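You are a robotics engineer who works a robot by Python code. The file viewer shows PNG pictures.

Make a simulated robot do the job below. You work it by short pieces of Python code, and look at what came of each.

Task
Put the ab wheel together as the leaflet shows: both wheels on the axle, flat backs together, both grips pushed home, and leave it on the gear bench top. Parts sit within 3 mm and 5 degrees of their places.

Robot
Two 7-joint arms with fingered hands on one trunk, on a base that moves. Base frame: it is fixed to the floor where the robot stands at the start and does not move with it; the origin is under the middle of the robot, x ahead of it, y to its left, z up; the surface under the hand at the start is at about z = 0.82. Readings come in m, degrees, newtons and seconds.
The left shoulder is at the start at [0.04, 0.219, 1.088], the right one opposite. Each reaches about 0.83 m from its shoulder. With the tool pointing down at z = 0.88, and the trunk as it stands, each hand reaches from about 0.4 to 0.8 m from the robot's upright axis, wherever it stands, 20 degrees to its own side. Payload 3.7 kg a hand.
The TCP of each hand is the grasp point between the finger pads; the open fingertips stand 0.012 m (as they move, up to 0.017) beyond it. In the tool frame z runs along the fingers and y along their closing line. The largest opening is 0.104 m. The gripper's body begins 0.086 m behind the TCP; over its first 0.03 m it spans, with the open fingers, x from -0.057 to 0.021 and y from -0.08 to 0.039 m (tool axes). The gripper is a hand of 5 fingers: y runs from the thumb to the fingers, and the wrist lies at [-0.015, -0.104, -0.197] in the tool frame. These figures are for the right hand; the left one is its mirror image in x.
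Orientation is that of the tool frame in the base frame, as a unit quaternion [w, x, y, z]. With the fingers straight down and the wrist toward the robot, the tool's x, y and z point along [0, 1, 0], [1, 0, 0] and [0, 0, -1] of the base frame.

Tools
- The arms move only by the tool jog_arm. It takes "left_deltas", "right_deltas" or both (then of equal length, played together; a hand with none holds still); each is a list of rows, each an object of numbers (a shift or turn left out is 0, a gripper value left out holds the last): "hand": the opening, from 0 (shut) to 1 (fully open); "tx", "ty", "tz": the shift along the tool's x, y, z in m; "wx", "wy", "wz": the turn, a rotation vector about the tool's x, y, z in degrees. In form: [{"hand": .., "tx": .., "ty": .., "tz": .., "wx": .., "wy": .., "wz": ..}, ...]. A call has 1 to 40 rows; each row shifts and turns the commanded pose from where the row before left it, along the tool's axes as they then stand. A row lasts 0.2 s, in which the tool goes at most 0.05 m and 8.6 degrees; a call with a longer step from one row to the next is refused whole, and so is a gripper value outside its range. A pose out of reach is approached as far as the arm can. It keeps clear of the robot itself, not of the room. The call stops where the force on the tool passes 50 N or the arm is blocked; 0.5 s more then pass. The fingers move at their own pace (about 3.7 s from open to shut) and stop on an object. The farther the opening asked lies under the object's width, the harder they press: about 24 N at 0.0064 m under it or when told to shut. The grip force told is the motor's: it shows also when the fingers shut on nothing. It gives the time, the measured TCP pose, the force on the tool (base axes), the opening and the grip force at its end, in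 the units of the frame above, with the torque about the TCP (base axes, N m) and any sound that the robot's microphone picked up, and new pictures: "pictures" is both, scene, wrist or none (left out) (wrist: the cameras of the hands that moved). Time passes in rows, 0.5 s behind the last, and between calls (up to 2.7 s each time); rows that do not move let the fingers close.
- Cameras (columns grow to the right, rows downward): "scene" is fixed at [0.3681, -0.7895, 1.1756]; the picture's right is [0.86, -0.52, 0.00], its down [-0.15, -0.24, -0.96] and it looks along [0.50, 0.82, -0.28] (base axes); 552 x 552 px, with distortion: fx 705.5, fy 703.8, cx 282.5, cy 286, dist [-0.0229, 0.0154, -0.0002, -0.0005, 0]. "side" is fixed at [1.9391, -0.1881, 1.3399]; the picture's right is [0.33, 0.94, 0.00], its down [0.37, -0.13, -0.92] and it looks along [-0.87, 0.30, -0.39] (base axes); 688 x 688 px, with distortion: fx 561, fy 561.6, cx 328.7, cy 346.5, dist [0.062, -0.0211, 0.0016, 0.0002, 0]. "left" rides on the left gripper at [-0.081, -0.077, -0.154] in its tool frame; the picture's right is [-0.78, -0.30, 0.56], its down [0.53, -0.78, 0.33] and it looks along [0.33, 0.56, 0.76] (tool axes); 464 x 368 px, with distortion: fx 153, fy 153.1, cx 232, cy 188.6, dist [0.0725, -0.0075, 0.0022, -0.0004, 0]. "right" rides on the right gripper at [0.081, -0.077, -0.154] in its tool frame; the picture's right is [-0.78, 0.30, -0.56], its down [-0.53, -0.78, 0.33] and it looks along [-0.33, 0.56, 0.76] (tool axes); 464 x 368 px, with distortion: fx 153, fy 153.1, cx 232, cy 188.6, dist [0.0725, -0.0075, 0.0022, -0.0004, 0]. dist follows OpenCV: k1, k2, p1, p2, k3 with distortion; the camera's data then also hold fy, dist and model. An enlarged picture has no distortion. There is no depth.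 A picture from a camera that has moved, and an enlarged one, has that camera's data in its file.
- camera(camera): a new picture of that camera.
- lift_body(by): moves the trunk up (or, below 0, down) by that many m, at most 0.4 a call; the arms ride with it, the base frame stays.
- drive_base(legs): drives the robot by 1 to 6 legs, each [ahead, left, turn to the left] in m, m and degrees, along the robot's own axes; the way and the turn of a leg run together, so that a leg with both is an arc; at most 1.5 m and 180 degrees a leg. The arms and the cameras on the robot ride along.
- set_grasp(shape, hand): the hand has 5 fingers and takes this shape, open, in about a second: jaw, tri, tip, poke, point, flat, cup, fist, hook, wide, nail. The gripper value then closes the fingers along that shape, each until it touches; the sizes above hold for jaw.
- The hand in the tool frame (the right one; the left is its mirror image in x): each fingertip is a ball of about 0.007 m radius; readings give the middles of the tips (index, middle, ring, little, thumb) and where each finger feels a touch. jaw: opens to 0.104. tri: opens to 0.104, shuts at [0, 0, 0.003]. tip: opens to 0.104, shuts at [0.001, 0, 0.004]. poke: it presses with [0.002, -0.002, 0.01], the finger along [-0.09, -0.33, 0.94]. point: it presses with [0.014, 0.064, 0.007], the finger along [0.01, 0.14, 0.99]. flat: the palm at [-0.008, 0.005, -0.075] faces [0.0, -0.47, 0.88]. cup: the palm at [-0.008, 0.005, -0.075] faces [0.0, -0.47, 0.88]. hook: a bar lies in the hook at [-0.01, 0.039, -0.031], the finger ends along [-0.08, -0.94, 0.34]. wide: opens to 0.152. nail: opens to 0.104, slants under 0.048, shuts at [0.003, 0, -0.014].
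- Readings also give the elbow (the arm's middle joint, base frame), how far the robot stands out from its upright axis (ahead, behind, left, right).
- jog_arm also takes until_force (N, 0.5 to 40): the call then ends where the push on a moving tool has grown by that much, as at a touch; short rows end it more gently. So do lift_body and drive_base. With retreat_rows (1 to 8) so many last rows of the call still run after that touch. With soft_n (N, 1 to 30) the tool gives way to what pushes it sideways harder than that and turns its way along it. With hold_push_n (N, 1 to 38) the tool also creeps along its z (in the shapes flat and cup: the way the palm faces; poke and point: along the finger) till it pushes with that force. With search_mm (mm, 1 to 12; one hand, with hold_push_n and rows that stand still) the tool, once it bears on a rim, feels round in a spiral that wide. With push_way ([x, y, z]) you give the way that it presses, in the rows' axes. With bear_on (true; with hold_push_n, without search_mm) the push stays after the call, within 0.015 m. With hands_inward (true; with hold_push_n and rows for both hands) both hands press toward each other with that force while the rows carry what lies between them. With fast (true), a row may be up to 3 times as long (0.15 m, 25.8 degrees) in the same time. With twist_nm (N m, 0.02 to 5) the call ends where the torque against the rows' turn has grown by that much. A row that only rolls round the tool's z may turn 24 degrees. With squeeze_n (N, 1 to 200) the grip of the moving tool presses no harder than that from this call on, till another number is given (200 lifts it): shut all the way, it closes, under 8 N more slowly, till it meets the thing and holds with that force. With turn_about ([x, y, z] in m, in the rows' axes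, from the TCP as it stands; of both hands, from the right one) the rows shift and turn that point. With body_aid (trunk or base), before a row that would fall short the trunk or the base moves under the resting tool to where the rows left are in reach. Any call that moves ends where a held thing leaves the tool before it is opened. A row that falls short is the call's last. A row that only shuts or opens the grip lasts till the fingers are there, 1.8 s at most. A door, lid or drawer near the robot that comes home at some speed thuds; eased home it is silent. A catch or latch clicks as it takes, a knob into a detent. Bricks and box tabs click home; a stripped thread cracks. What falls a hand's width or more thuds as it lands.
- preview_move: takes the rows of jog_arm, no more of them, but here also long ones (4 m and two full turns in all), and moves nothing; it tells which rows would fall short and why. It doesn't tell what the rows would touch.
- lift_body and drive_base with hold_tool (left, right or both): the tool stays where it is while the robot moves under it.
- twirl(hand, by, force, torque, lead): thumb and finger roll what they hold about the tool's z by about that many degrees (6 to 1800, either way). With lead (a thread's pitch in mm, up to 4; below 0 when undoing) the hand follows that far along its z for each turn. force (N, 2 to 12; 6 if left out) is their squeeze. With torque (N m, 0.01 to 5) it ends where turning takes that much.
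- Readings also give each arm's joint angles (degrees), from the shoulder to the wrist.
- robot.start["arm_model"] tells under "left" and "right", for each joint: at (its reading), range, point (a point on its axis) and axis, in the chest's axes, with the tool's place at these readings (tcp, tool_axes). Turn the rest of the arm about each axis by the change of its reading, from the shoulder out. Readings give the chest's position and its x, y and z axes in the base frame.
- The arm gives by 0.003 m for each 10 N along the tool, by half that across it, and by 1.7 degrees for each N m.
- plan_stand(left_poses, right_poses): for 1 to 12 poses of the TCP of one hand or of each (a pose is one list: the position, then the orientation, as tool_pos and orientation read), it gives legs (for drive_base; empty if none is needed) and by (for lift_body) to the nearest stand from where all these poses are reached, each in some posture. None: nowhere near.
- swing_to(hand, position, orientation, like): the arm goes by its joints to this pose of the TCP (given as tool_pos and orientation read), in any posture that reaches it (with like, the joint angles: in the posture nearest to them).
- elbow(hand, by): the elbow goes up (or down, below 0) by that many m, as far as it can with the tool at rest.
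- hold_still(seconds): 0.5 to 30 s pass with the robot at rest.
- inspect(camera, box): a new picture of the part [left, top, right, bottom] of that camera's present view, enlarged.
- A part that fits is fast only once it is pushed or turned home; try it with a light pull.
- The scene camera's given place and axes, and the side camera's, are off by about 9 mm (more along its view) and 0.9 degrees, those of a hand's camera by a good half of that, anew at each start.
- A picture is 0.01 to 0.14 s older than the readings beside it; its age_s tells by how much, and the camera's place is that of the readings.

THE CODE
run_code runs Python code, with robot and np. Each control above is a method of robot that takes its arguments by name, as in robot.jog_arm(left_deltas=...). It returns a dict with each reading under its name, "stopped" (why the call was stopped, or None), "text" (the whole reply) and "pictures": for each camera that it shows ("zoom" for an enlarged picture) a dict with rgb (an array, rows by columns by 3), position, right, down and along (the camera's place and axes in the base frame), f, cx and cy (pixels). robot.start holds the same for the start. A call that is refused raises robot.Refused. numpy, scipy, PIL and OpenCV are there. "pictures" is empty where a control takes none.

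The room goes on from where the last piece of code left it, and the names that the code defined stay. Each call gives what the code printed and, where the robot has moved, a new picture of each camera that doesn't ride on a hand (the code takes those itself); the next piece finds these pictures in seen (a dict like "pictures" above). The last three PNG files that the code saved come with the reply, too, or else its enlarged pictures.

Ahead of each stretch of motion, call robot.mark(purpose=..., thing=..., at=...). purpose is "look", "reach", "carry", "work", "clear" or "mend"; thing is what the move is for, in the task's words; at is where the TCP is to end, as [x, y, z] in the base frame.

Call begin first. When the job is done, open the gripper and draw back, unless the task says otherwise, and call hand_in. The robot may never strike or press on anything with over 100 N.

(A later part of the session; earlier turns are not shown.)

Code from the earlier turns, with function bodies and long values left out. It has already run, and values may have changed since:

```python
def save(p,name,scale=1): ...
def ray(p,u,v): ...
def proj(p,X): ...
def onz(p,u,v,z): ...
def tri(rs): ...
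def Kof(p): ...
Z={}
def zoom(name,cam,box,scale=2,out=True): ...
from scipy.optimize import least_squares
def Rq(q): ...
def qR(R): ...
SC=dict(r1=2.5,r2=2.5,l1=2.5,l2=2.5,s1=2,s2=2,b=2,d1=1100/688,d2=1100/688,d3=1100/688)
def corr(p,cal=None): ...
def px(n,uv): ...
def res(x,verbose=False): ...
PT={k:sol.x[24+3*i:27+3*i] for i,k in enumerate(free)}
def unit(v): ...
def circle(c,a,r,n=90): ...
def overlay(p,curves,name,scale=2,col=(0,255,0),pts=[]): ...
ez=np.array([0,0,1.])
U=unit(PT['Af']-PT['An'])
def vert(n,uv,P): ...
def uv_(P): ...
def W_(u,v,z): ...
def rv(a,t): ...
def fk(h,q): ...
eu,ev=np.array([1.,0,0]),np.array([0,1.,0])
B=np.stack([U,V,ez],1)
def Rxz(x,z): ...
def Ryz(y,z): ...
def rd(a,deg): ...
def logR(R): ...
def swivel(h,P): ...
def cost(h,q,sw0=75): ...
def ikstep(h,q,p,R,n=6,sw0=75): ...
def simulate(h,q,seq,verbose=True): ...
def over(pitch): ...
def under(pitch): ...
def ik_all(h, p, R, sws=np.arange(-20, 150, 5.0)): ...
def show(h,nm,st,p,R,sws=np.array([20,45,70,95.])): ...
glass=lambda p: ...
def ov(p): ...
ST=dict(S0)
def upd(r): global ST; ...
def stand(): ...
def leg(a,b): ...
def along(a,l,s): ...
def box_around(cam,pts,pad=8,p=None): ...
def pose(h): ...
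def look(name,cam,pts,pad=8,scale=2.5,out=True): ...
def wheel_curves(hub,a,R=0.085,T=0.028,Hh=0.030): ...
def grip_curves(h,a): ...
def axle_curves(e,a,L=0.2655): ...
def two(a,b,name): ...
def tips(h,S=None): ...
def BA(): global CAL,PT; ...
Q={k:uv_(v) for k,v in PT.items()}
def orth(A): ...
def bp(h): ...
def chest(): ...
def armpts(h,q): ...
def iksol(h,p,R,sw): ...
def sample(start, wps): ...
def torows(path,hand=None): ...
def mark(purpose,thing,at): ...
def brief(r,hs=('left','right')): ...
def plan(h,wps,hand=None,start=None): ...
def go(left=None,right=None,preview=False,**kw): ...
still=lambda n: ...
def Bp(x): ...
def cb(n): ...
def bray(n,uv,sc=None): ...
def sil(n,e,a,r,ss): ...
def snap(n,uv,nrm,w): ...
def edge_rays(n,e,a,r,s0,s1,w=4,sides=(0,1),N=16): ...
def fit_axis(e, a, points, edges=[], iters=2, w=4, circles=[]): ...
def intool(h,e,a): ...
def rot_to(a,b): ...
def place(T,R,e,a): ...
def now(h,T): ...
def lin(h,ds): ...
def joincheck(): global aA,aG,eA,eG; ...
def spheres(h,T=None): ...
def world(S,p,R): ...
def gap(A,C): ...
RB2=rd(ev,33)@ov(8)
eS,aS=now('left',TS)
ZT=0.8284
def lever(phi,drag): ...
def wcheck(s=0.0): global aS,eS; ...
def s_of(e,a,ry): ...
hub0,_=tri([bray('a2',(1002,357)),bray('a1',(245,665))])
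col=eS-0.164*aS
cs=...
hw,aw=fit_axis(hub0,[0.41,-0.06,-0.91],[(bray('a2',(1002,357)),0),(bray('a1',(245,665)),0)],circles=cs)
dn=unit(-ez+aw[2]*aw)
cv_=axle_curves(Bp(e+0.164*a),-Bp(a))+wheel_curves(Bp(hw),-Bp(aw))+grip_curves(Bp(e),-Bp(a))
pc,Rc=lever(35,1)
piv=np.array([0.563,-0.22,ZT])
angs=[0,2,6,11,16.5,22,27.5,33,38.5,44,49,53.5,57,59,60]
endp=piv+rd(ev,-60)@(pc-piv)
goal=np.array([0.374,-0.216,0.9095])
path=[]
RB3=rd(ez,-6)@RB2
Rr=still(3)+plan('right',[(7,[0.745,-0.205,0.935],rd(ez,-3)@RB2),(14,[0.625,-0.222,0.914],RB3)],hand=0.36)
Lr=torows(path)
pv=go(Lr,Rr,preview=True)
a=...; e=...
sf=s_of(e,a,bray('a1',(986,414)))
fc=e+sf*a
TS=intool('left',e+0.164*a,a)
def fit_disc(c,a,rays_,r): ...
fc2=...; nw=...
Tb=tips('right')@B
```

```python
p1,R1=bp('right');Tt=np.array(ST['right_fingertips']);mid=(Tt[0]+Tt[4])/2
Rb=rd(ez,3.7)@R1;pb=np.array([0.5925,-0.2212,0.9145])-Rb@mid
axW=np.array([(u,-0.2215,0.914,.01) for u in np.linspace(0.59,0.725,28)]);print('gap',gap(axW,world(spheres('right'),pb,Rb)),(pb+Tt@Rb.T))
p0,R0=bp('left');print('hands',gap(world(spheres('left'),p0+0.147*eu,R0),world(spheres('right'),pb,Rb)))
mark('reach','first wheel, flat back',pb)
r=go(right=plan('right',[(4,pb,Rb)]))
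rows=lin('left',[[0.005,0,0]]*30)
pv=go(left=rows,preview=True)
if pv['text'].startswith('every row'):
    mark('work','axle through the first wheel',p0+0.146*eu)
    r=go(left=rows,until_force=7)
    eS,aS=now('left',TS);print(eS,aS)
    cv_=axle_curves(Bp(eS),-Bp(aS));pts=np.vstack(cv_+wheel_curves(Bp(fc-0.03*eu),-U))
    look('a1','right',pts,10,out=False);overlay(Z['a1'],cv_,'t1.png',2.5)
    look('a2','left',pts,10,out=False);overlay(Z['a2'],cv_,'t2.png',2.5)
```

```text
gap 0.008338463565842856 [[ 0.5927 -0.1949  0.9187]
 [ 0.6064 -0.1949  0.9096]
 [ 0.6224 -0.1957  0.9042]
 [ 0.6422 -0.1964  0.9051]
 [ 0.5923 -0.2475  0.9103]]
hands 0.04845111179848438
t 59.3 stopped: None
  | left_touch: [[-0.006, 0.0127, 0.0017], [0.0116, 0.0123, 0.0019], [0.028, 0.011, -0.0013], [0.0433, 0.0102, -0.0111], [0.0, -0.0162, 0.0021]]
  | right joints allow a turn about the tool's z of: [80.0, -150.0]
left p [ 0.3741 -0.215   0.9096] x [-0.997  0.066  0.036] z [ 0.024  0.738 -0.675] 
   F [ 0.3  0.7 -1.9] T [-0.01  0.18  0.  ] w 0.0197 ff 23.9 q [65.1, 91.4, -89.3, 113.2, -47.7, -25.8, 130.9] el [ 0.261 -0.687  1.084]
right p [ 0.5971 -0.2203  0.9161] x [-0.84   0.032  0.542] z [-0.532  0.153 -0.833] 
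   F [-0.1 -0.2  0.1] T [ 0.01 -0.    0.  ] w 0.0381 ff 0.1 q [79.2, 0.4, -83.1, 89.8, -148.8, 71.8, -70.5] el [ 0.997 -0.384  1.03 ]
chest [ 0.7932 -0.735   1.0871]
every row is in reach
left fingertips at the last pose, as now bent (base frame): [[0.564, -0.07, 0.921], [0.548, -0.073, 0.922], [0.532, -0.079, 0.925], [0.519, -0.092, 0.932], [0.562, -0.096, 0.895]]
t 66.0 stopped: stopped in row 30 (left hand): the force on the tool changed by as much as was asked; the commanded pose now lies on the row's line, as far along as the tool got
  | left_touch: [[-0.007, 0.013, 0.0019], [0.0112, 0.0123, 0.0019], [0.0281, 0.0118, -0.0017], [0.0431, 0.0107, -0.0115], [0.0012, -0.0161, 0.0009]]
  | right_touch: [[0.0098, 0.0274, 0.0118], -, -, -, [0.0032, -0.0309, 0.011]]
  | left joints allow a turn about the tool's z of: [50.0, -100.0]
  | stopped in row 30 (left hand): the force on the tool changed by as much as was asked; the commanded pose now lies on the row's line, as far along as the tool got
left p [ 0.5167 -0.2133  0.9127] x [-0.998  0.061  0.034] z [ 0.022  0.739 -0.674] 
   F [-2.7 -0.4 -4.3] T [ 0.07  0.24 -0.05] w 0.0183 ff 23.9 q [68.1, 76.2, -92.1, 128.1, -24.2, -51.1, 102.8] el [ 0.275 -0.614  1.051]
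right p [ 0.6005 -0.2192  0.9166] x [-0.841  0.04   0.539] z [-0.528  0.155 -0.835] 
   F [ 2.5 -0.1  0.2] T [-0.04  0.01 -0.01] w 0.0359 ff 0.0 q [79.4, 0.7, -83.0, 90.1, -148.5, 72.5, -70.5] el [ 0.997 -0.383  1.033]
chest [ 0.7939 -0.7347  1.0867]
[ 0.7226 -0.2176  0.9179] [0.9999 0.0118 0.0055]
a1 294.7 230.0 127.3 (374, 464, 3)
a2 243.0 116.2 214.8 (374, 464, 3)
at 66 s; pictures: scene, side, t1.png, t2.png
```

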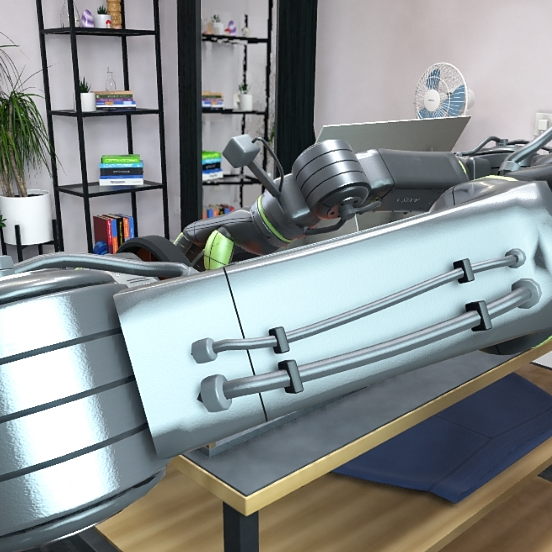

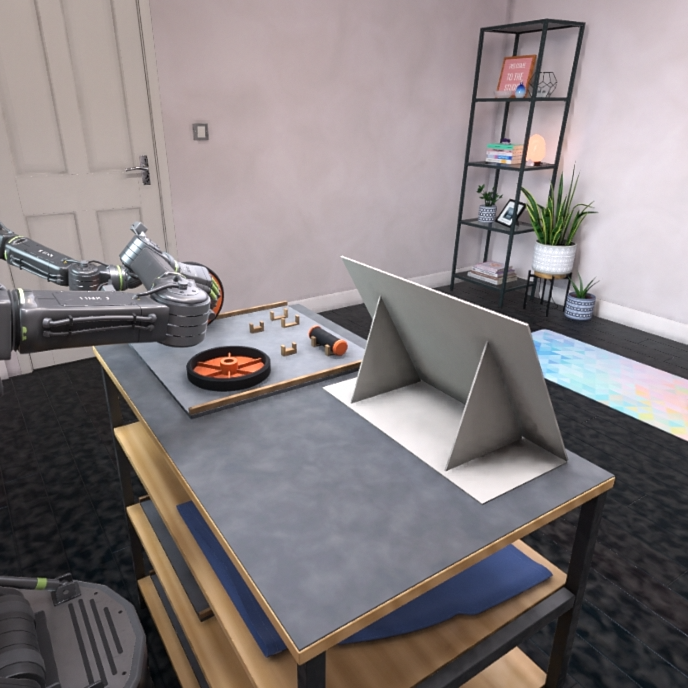

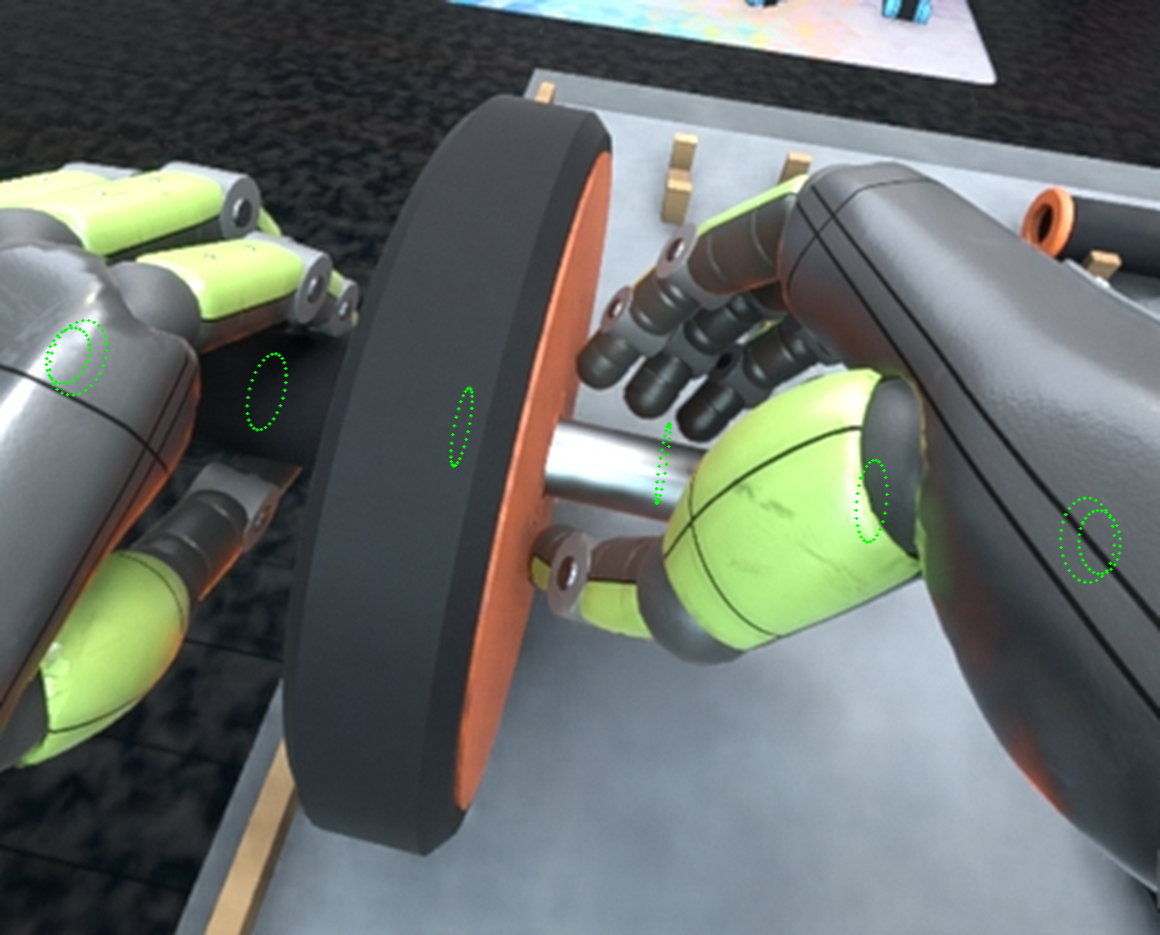

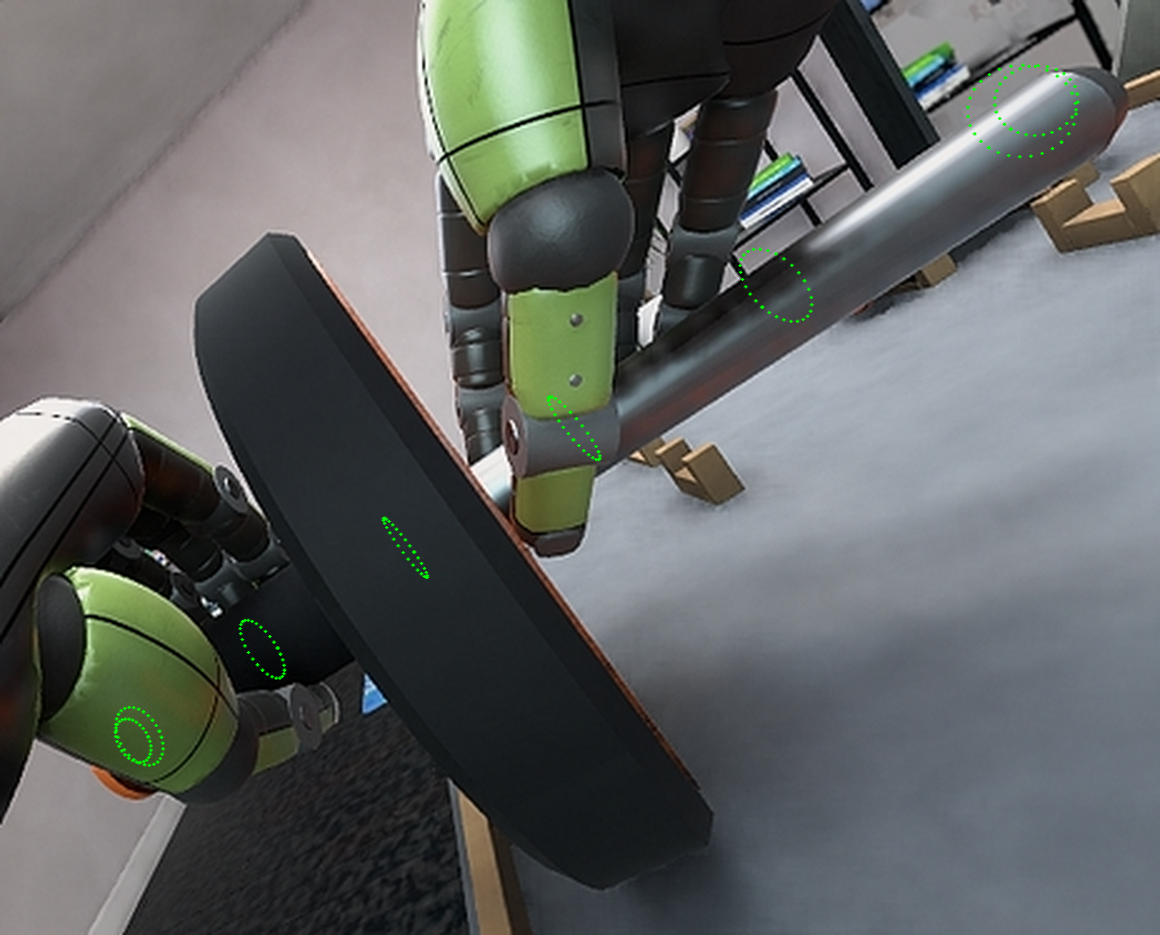

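```python
for uv in [(228,133),(608,90),(783,305),(652,640)]:
    o,d=bray('c_r2',uv);P=o+d*(0.8424-o[2])/d[2]-Q['W2'];print(np.degrees(np.arctan2(P[1],P[0])).round(1),np.linalg.norm(P[:2]).round(4))
print('rib top',tri([bray('s2',(673,505)),bray('d2',(532,595))]),tri([bray('s2',(225,477)),bray('c_r2',(228,133))]),tri([bray('d2',(938,571)),bray('c_r2',(608,90))]))
o,d=bray('d2',(940,597));P=tri([bray('d2',(938,571)),bray('c_r2',(608,90))])[0];print('web',o+d*((P-o)[:2]@d[:2])/(d[:2]@d[:2]))
look('w2','right',[PT['W2']],45,out=False);overlay(Z['w2'],wheel_curves(PT['W2'],ez),'t1.png',2)
sC=(0.794,-0.735,90,1.087)
hubR=rd(ev,28)@ov(0)
for yaw in (0,15,30,45): show('right','hub yaw %d'%yaw,sC,[0.85,-0.243,0.853],rd(ez,-yaw)@hubR,np.array([70.]))
for roll in (70,80):
    Rr=rd(eu,-roll)@rd(ev,90)@hubR
    show('right','hubpre %d'%roll,sC,[0.77,-0.22,0.925],Rr,np.array([55.,75]));print([np.degrees(np.linalg.norm(logR(Rr.T@rd(ez,-y)@hubR))).round() for y in (0,15,30,45)],min(world(spheres('right'),np.zeros(3),Rr)@[0,0,1,-1]))
```

```text
155.8 0.075
95.4 0.0749
35.8 0.0763
-23.7 0.0765
rib top (array([ 0.8602, -0.3151,  0.8719]), [0.0054, 0.0054]) (array([ 0.7888, -0.2168,  0.8676]), [0.0031, 0.0031]) (array([ 0.8432, -0.1686,  0.8428]), [0.0005, 0.0005])
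web [ 0.8435 -0.1679  0.8335]
w2 703.2 -542.2 -291.1 (374, 464, 3)
right hub yaw 0 wrist [ 0.96 -0.35  1.02]
    sw 70.0 [ 59  42 -65 115  44 -64  79] m 29 [-136   64 -101] m 28 [ 1.21 -0.48  0.97]
right hub yaw 15 wrist [ 0.93 -0.37  1.02]
    sw 70.0 [ 60  39 -69 119  33 -77  99] m 25 [-147   77  -81] m 17 [ 1.2  -0.47  0.97]
right hub yaw 30 wrist [ 0.89 -0.39  1.02]
    sw 70.0 [ 62  33 -73 120  26 -91 115] m 24 [-154   91  -65] m 10 [ 1.17 -0.45  0.96]
right hub yaw 45 wrist [ 0.85 -0.39  1.02]
    sw 70.0 [  64   27  -76  117   24 -104  129] m 11 [-156  104  -51] m 8 [ 1.14 -0.43  0.97]
right hubpre 70 wrist [ 0.94 -0.35  0.99]
    sw 55.0 [ 43  34 -52 114  44 -47 173] m -1 [-136   47   -7] m 28 [ 1.17 -0.5   0.9 ]
    sw 75.0 [  61   41  -75  114   39  -35 -167] m 5 [-141   35   13] m 23 [ 1.21 -0.47  0.97]
[np.float64(109.0), np.float64(102.0), np.float64(97.0), np.float64(93.0)] -0.06405507957968112
right hubpre 80 wrist [ 0.94 -0.34  1.01]
    sw 55.0 [ 47  33 -51 113  54 -54 176] m -4 [-126   54   -4] m 31 [ 1.17 -0.49  0.91]
    sw 75.0 [  64   40  -74  113   55  -40 -170] m 2 [-125   40   10] m 31 [ 1.2  -0.46  0.98]
[np.float64(114.0), np.float64(107.0), np.float64(100.0), np.float64(95.0)] -0.05625526114158839
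at 66 s; pictures: t1.png
```

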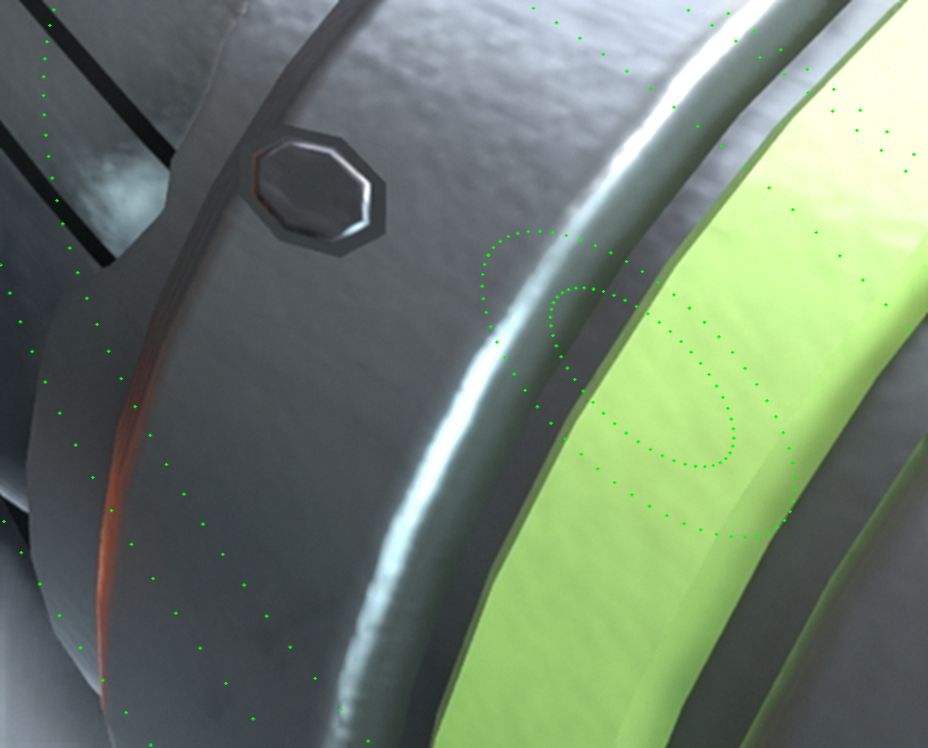

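```python
RH=rd(ez,-10)@hubR
pH=np.array([Q['W2'][0],Q['W2'][1],0.852])
p1,R1=bp('right')
Rr=plan('right',[(4,p1+[0.04,0,0.045],R1),(9,[0.77,-0.235,0.955],RH),(13,pH+[0,0,0.045],RH)],hand=0.6)
pv=go(right=Rr,preview=True)
mark('reach','second wheel, by its hub',pH)
r=go(right=Rr)
r=robot.set_grasp(shape='tri',hand='right');brief(r,('right',));print(ST['right_fingertips'])
look('w2','right',list(tips('right'))+[PT['W2']],30,out=False);overlay(Z['w2'],wheel_curves(PT['W2'],ez),'t1.png',2.5,pts=tips('right'))
eS,aS=now('left',TS)
look('a3','side',list(tips('right'))+[PT['W2'],Bp(eS),Bp(fc+0.085*ez)],15,1.6,out=False);overlay(Z['a3'],axle_curves(Bp(eS),-Bp(aS)),'t2.png',1.6,pts=tips('right'))
look('a2','left',[Bp(eS+0.05*eu),Bp(fc+0.085*ez),Bp(fc-0.1*eu),Bp(fc-0.085*ez)],15,out=False);overlay(Z['a2'],axle_curves(Bp(eS),-Bp(aS)),'t3.png',2.5)
```

```text
every row is in reach
right fingertips at the last pose, as now bent (base frame): [[0.875, -0.011, 0.894], [0.89, -0.009, 0.886], [0.906, -0.008, 0.882], [0.925, -0.005, 0.885], [0.884, -0.063, 0.892]]
t 68.9 stopped: None
  | left_touch: [[-0.0053, 0.012, 0.0035], [0.0096, 0.012, 0.0012], [0.026, 0.011, -0.0002], [0.0429, 0.0097, -0.0114], [0.0004, -0.016, 0.0016]]
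  | right joints allow a turn about the tool's z of: [290.0, -50.0]
left p [ 0.5176 -0.2156  0.9112] x [-0.997  0.062  0.034] z [ 0.023  0.738 -0.674] 
   F [-0.  -0.5 -2.8] T [ 0.02  0.19 -0.01] w 0.0188 ff 24.2 q [67.9, 76.2, -92.2, 128.1, -24.6, -51.0, 103.1] el [ 0.273 -0.61   1.053]
right p [ 0.8507 -0.2428  0.8954] x [-0.867  0.152  0.475] z [-0.467  0.082 -0.88 ] 
   F [ 0.2 -0.1  0.5] T [-0.01 -0.04 -0.01] w 0.0619 ff 0.0 q [74.3, 42.7, -77.0, 120.0, -136.1, 70.7, -80.8] el [ 1.216 -0.458  1.027]
chest [ 0.7967 -0.7351  1.0882]
t 70.1 stopped: None
  | left_touch: [[-0.0052, 0.0134, 0.0028], [0.0104, 0.0113, 0.0024], [0.0268, 0.0108, -0.0009], [0.0427, 0.0099, -0.0118], [0.0004, -0.0156, 0.0021]]
right p [ 0.8504 -0.2428  0.8957] x [-0.867  0.152  0.474] z [-0.467  0.083 -0.88 ] 
   F [ 1.2 -0.2 -0.3] T [0.02 0.01 0.  ] w 0.1019 ff 0.1 q [74.4, 42.6, -77.0, 120.0, -136.1, 70.8, -80.7] el [ 1.214 -0.456  1.027]
chest [ 0.7966 -0.7352  1.0882]
[[0.008, 0.0579, 0.0029], [-0.008, 0.059, 0.0037], [-0.0246, -0.0071, -0.0547], [-0.0371, -0.0093, -0.0562], [0.0005, -0.0591, 0.0012]]
w2 390.6 165.9 100.4 (374, 464, 3)
a3 3046.2 921.2 533.5 (688, 688, 3)
a2 237.3 124.3 271.3 (374, 464, 3)
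at 70 s; pictures: scene, side, t1.png, t2.png, t3.png
```

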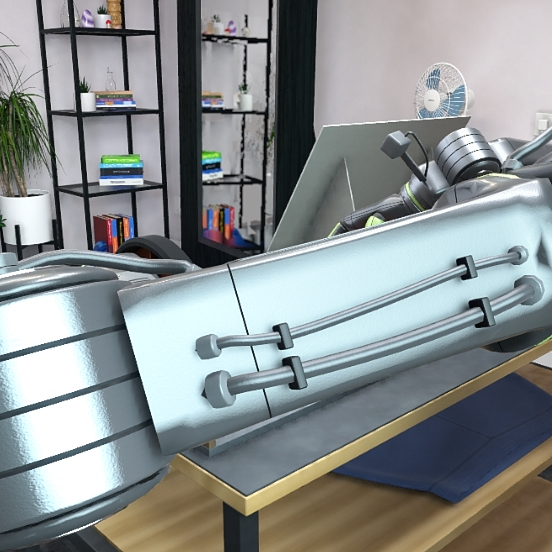

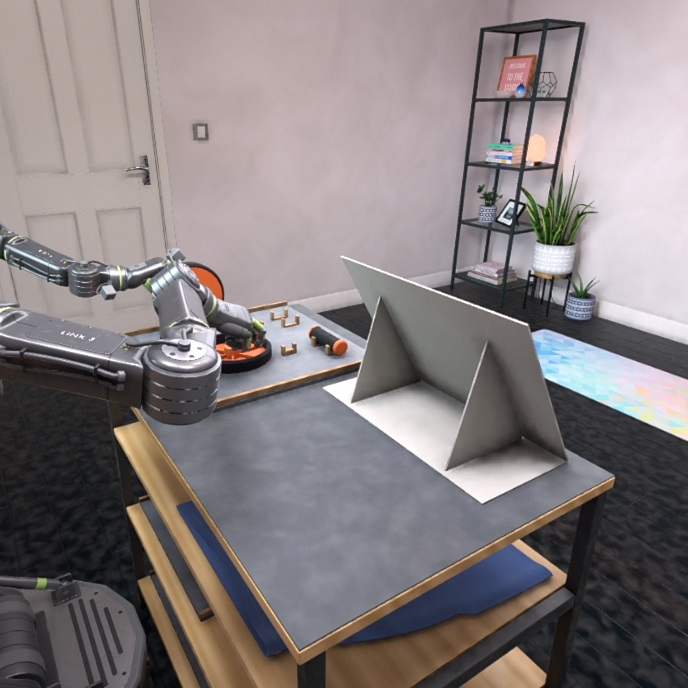

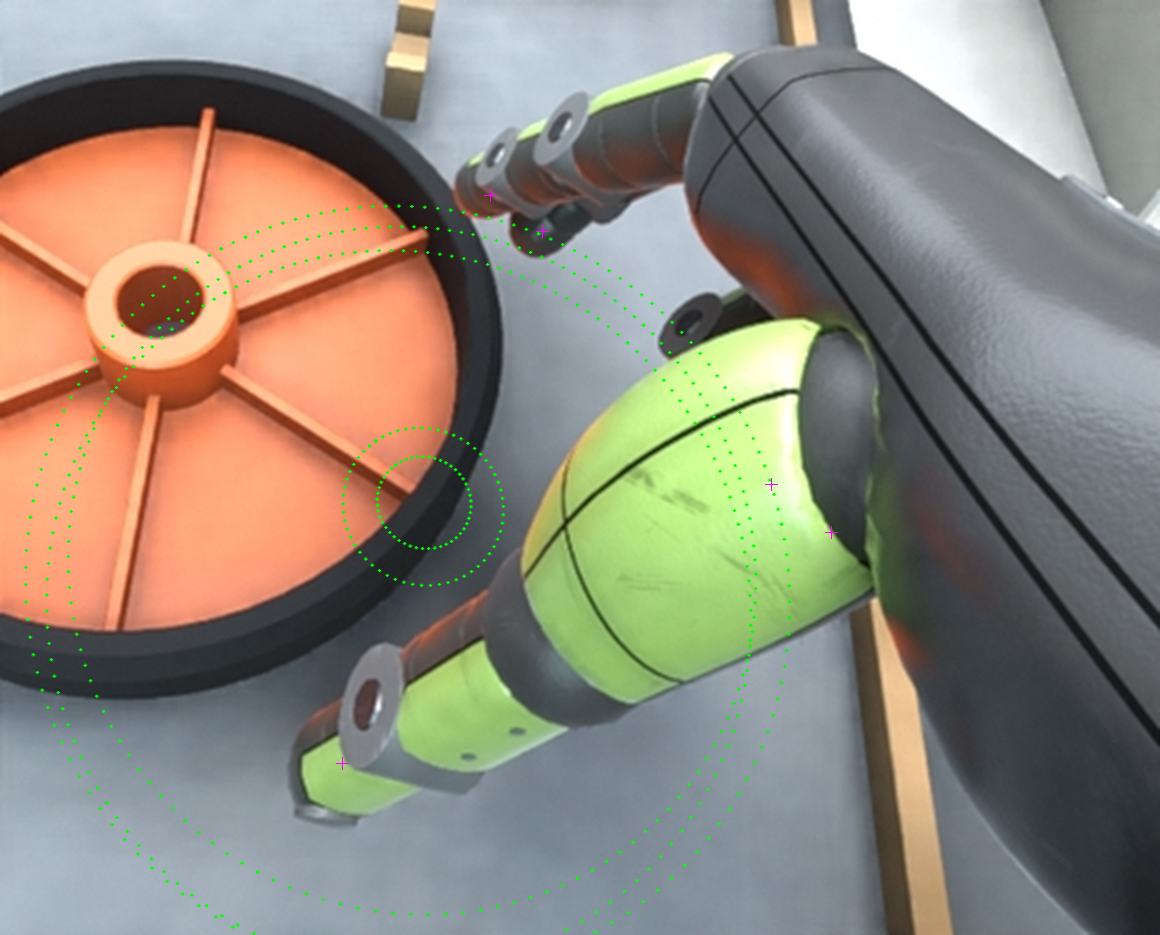

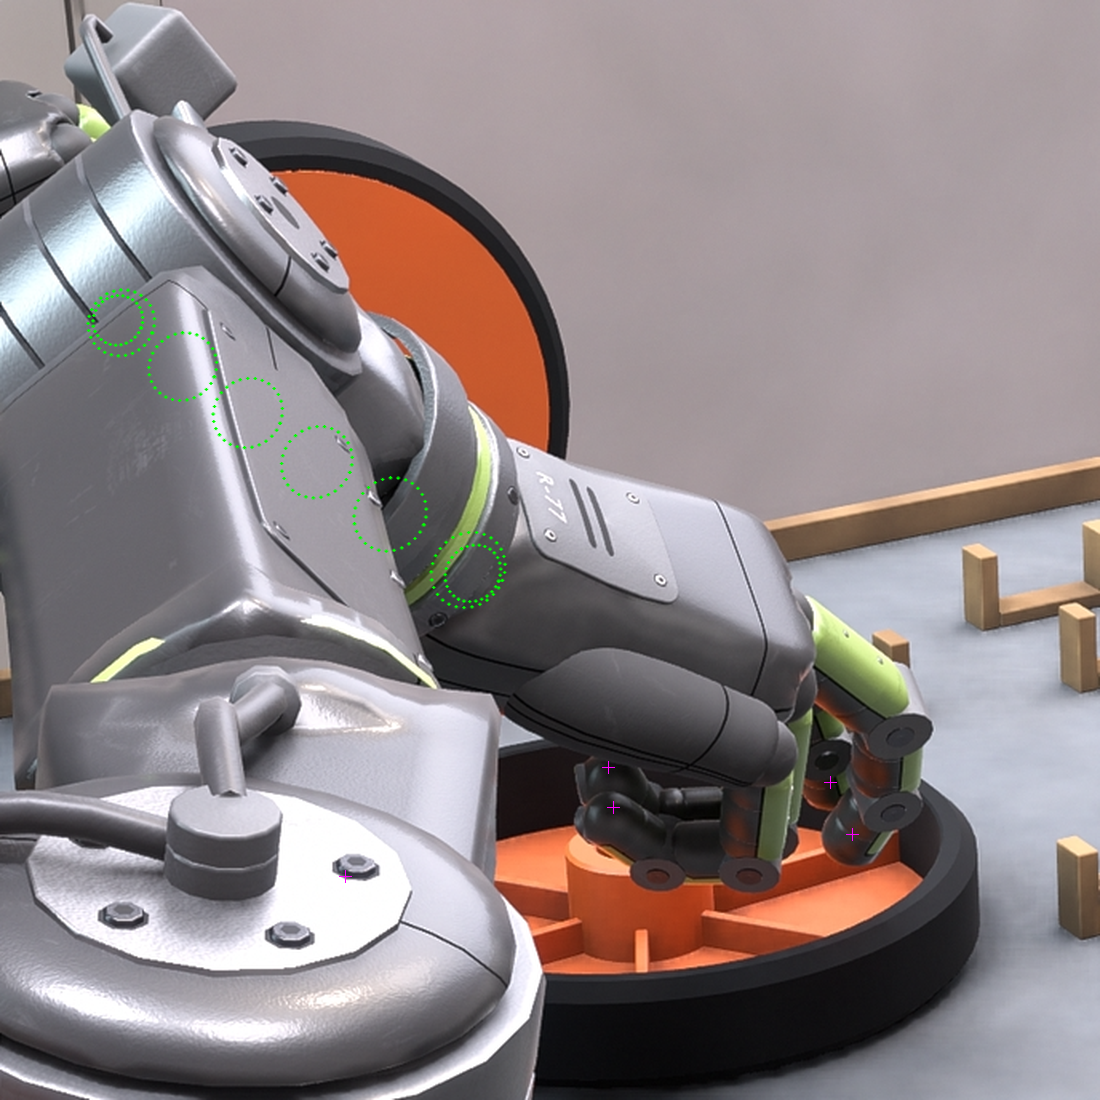

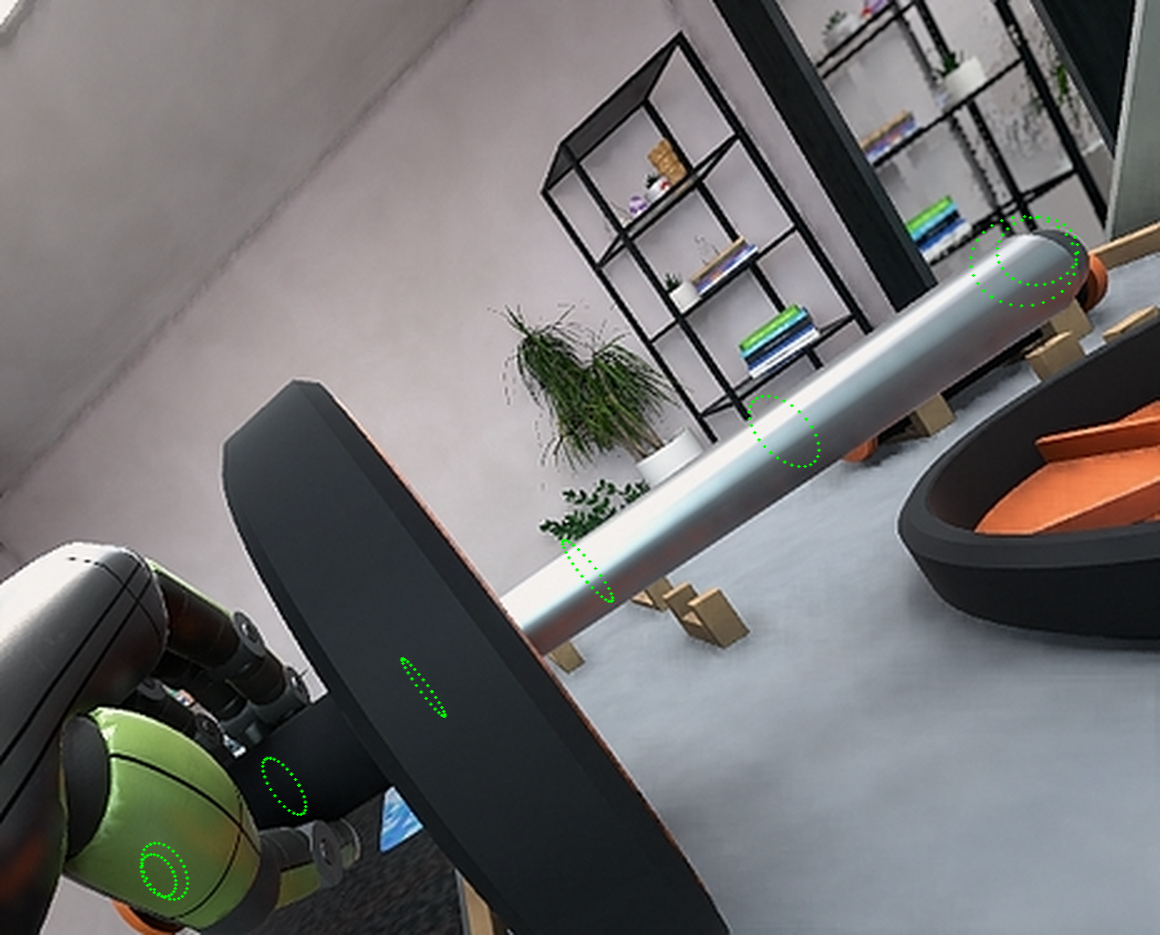

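```python
def bz(n,uv,z): o,d=bray(n,uv);return o+d*(z-o[2])/d[2]
W2=bz('w2',(160,301),0.8584);print(W2,W2-Q['W2'])
for uv in [(208,109),(427,234),(407,492),(114,628)]:
    P=bz('w2',uv,0.8428)-W2;print(np.degrees(np.arctan2(P[1],P[0])).round(1),np.linalg.norm(P[:2]).round(4))
p1,R1=bp('right')
for uv,x in (((750,877),-0.051),((657,877),-0.047),((770,757),-0.05)):
    o,d=bray('a3',uv);o=R1.T@(o-p1);d=R1.T@d;P=o+d*(x-o[0])/d[0];print(P,R1@P)
p=robot.camera(camera='right')['pictures']['right'];p['cam']='right';Z['fr']=p;SC['fr']=3
overlay(p,wheel_curves(Bp(W2),ez)+grip_curves(PT['G2h'],U),'t1.png',3,pts=[PT[k] for k in ('AnR','AfR','G1nR','G1fR','G2nR','G2fR')])
eS,aS=now('left',TS)
look('a1','right',[Bp(eS+0.03*eu),Bp(fc+0.085*ez),Bp(fc-0.05*eu),Bp(fc-0.085*ez)],15,out=False);overlay(Z['a1'],axle_curves(Bp(eS),-Bp(aS)),'t2.png',2.5)
```

```text
[ 0.7801 -0.2049  0.8584] [-0.07    0.0386 -0.    ]
96.2 0.0764
35.5 0.0766
-25.1 0.0738
-83.2 0.0725
[-0.051   0.0194 -0.0392] [0.0659 0.008  0.0103]
[-0.047  -0.0008 -0.0392] [ 0.0589 -0.0112  0.0122]
[-0.05    0.0209 -0.0789] [0.0838 0.0064 0.0458]
a1 341.7 488.8 331.1 (374, 464, 3)
at 70 s; pictures: t1.png, t2.png
```

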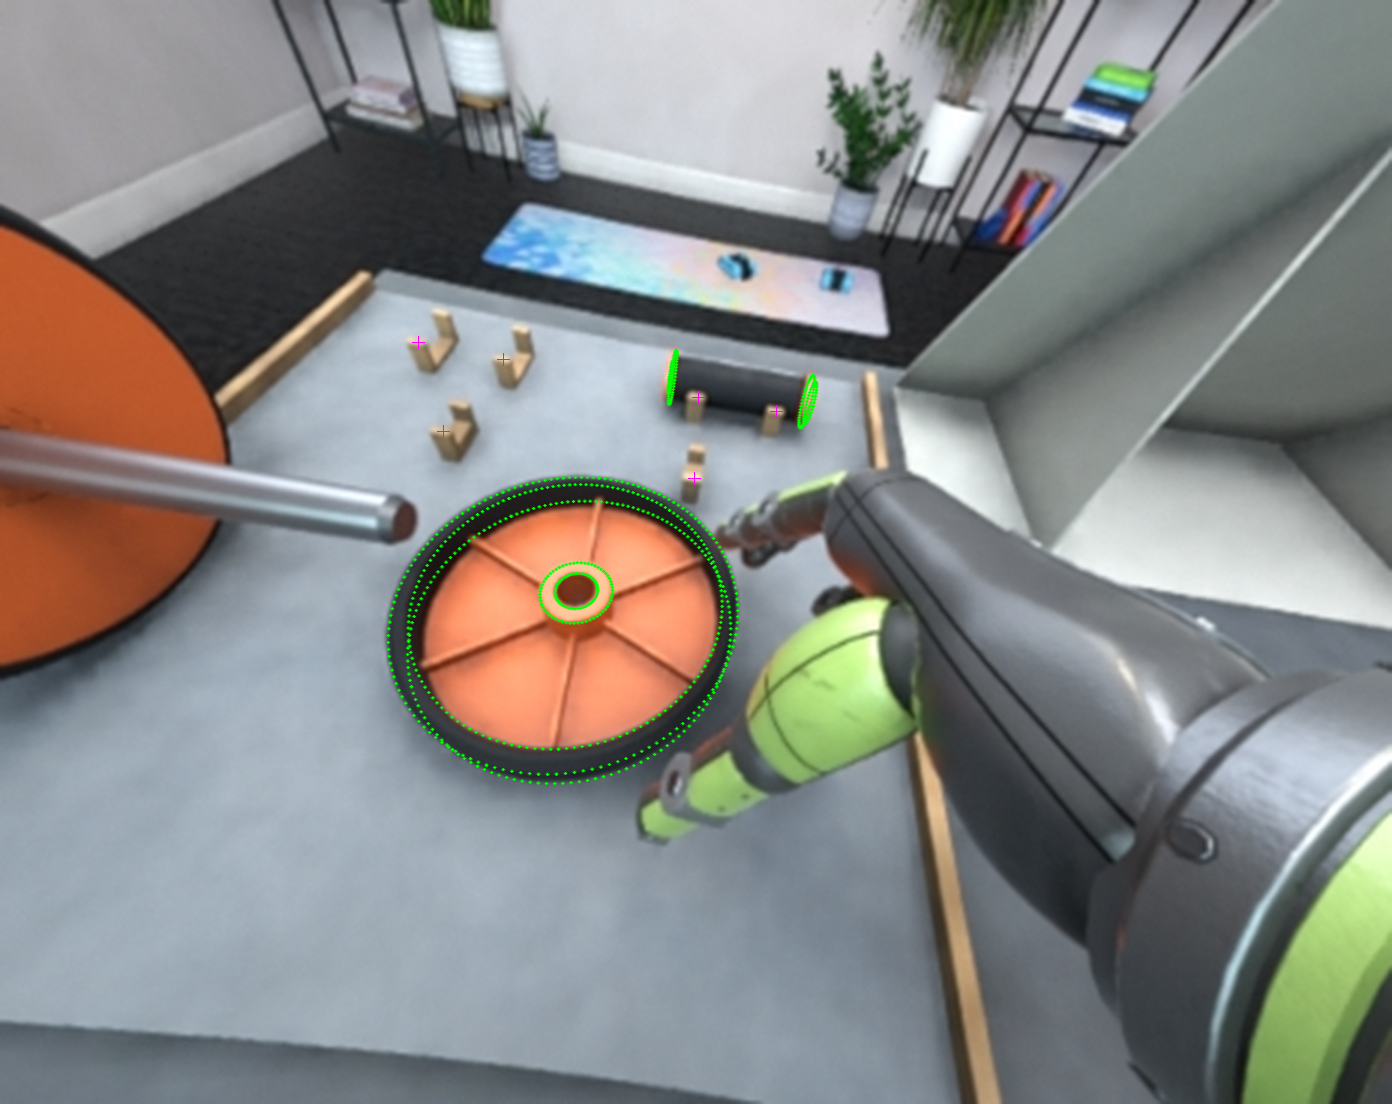

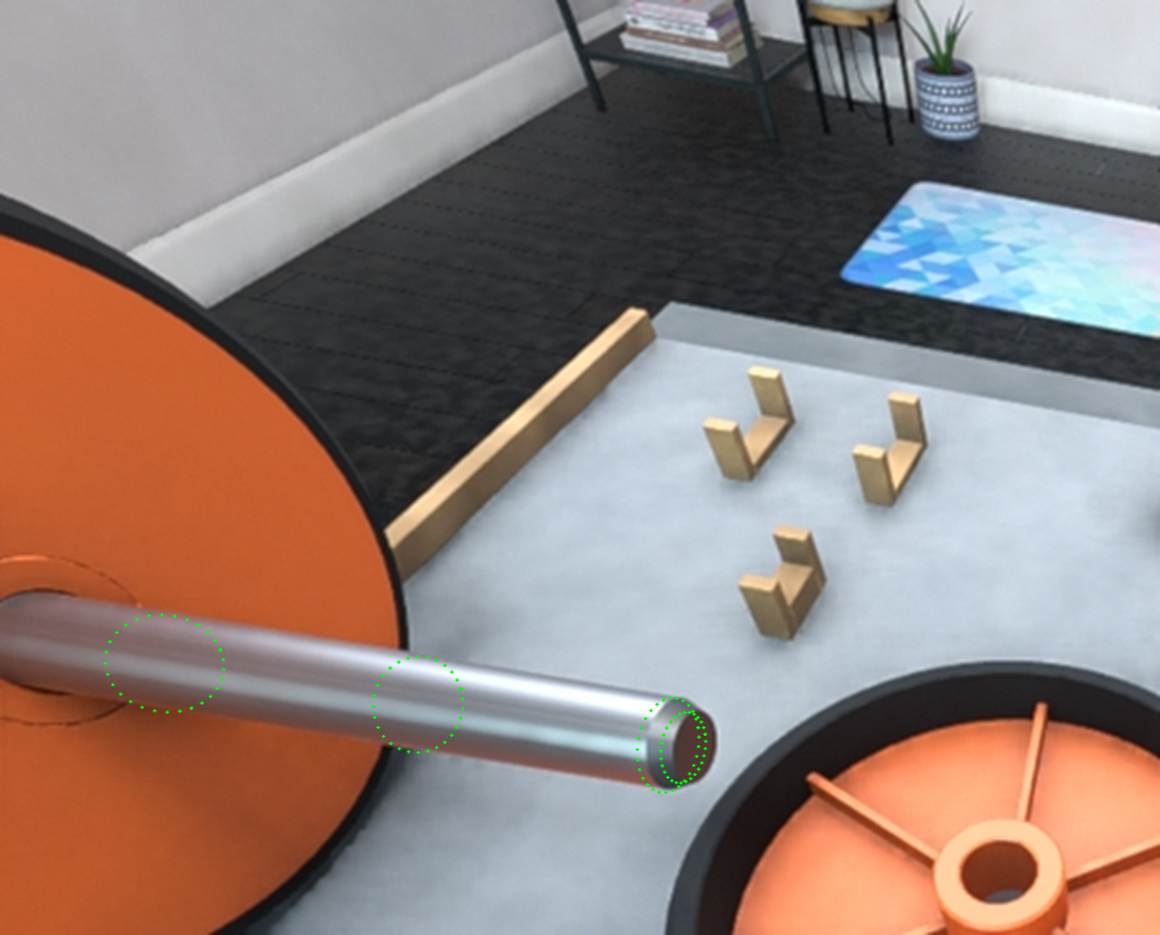

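```python
e,a=fit_axis(eS,-aS,[(bray('a1',(694,743)),0)],[('a2',0.01,0.01,0.115),('a1',0.01,0.01,0.11)],w=6,iters=3);print(e,a,'flat s',s_of(e,a,bray('a1',(45,640))))
TS=intool('left',e,-a);print(TS)
xh=unit(RH[:,0]*[1,1,0]);pH=np.array([W2[0]+0.0005,W2[1]-0.0005,0.8514])-0.0018*xh
Rr=plan('right',[(5,pH+[0.008,-0.004,0.03],RH),(9,pH,RH)],hand=0.5)
mark('reach','second wheel, by its hub',pH)
r=go(right=Rr);print(ST['right_fingertips'],tips('right')@B-W2)
look('w2','right',list(tips('right'))+[Bp(W2)],30,out=False);overlay(Z['w2'],wheel_curves(Bp(W2),ez),'t1.png',2.5,pts=tips('right'))
```

```text
point res mm [0.59] edges 53 med mm 0.14996446788347398
[ 0.7217 -0.2164  0.9115] [-0.9997 -0.0204  0.0118] flat s 0.13480778676347707
(array([-0.2035,  0.0136,  0.0042]), array([-0.9963,  0.0727,  0.0468]))
t 72.2 stopped: None
  | left_touch: [[-0.0052, 0.013, 0.002], [0.0095, 0.012, 0.0024], [0.027, 0.0109, -0.0014], [0.043, 0.0112, -0.0123], [0.0004, -0.0167, 0.0013]]
  | right joints allow a turn about the tool's z of: [300.0, -60.0]
left p [ 0.5176 -0.2157  0.9113] x [-0.997  0.062  0.035] z [ 0.022  0.739 -0.673] 
   F [-0.   0.3 -3.9] T [0.03 0.22 0.01] w 0.0186 ff 23.2 q [67.9, 76.2, -92.2, 128.2, -24.6, -51.1, 103.0] el [ 0.273 -0.61   1.053]
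right p [ 0.7821 -0.2064  0.8512] x [-0.872  0.153  0.464] z [-0.458  0.079 -0.886] 
   F [ 0.   0.2 -0.9] T [ 0.   -0.03  0.03] w 0.0505 ff 0.0 q [72.0, 28.1, -80.9, 105.5, -143.0, 68.9, -79.2] el [ 1.145 -0.424  1.001]
chest [ 0.7954 -0.7348  1.0873]
[[0.0085, 0.0325, 0.0039], [-0.0086, 0.0332, 0.0039], [-0.025, -0.0073, -0.0562], [-0.0362, -0.0083, -0.061], [-0.0008, -0.0347, 0.0032]] [[-0.0012  0.0314 -0.0069]
 [ 0.0138  0.0295 -0.0149]
 [ 0.0486 -0.0178  0.0308]
 [ 0.0603 -0.0209  0.0298]
 [-0.0045 -0.0362 -0.0106]]
w2 517.8 126.3 86.1 (374, 464, 3)
at 72 s; pictures: scene, side, t1.png
```

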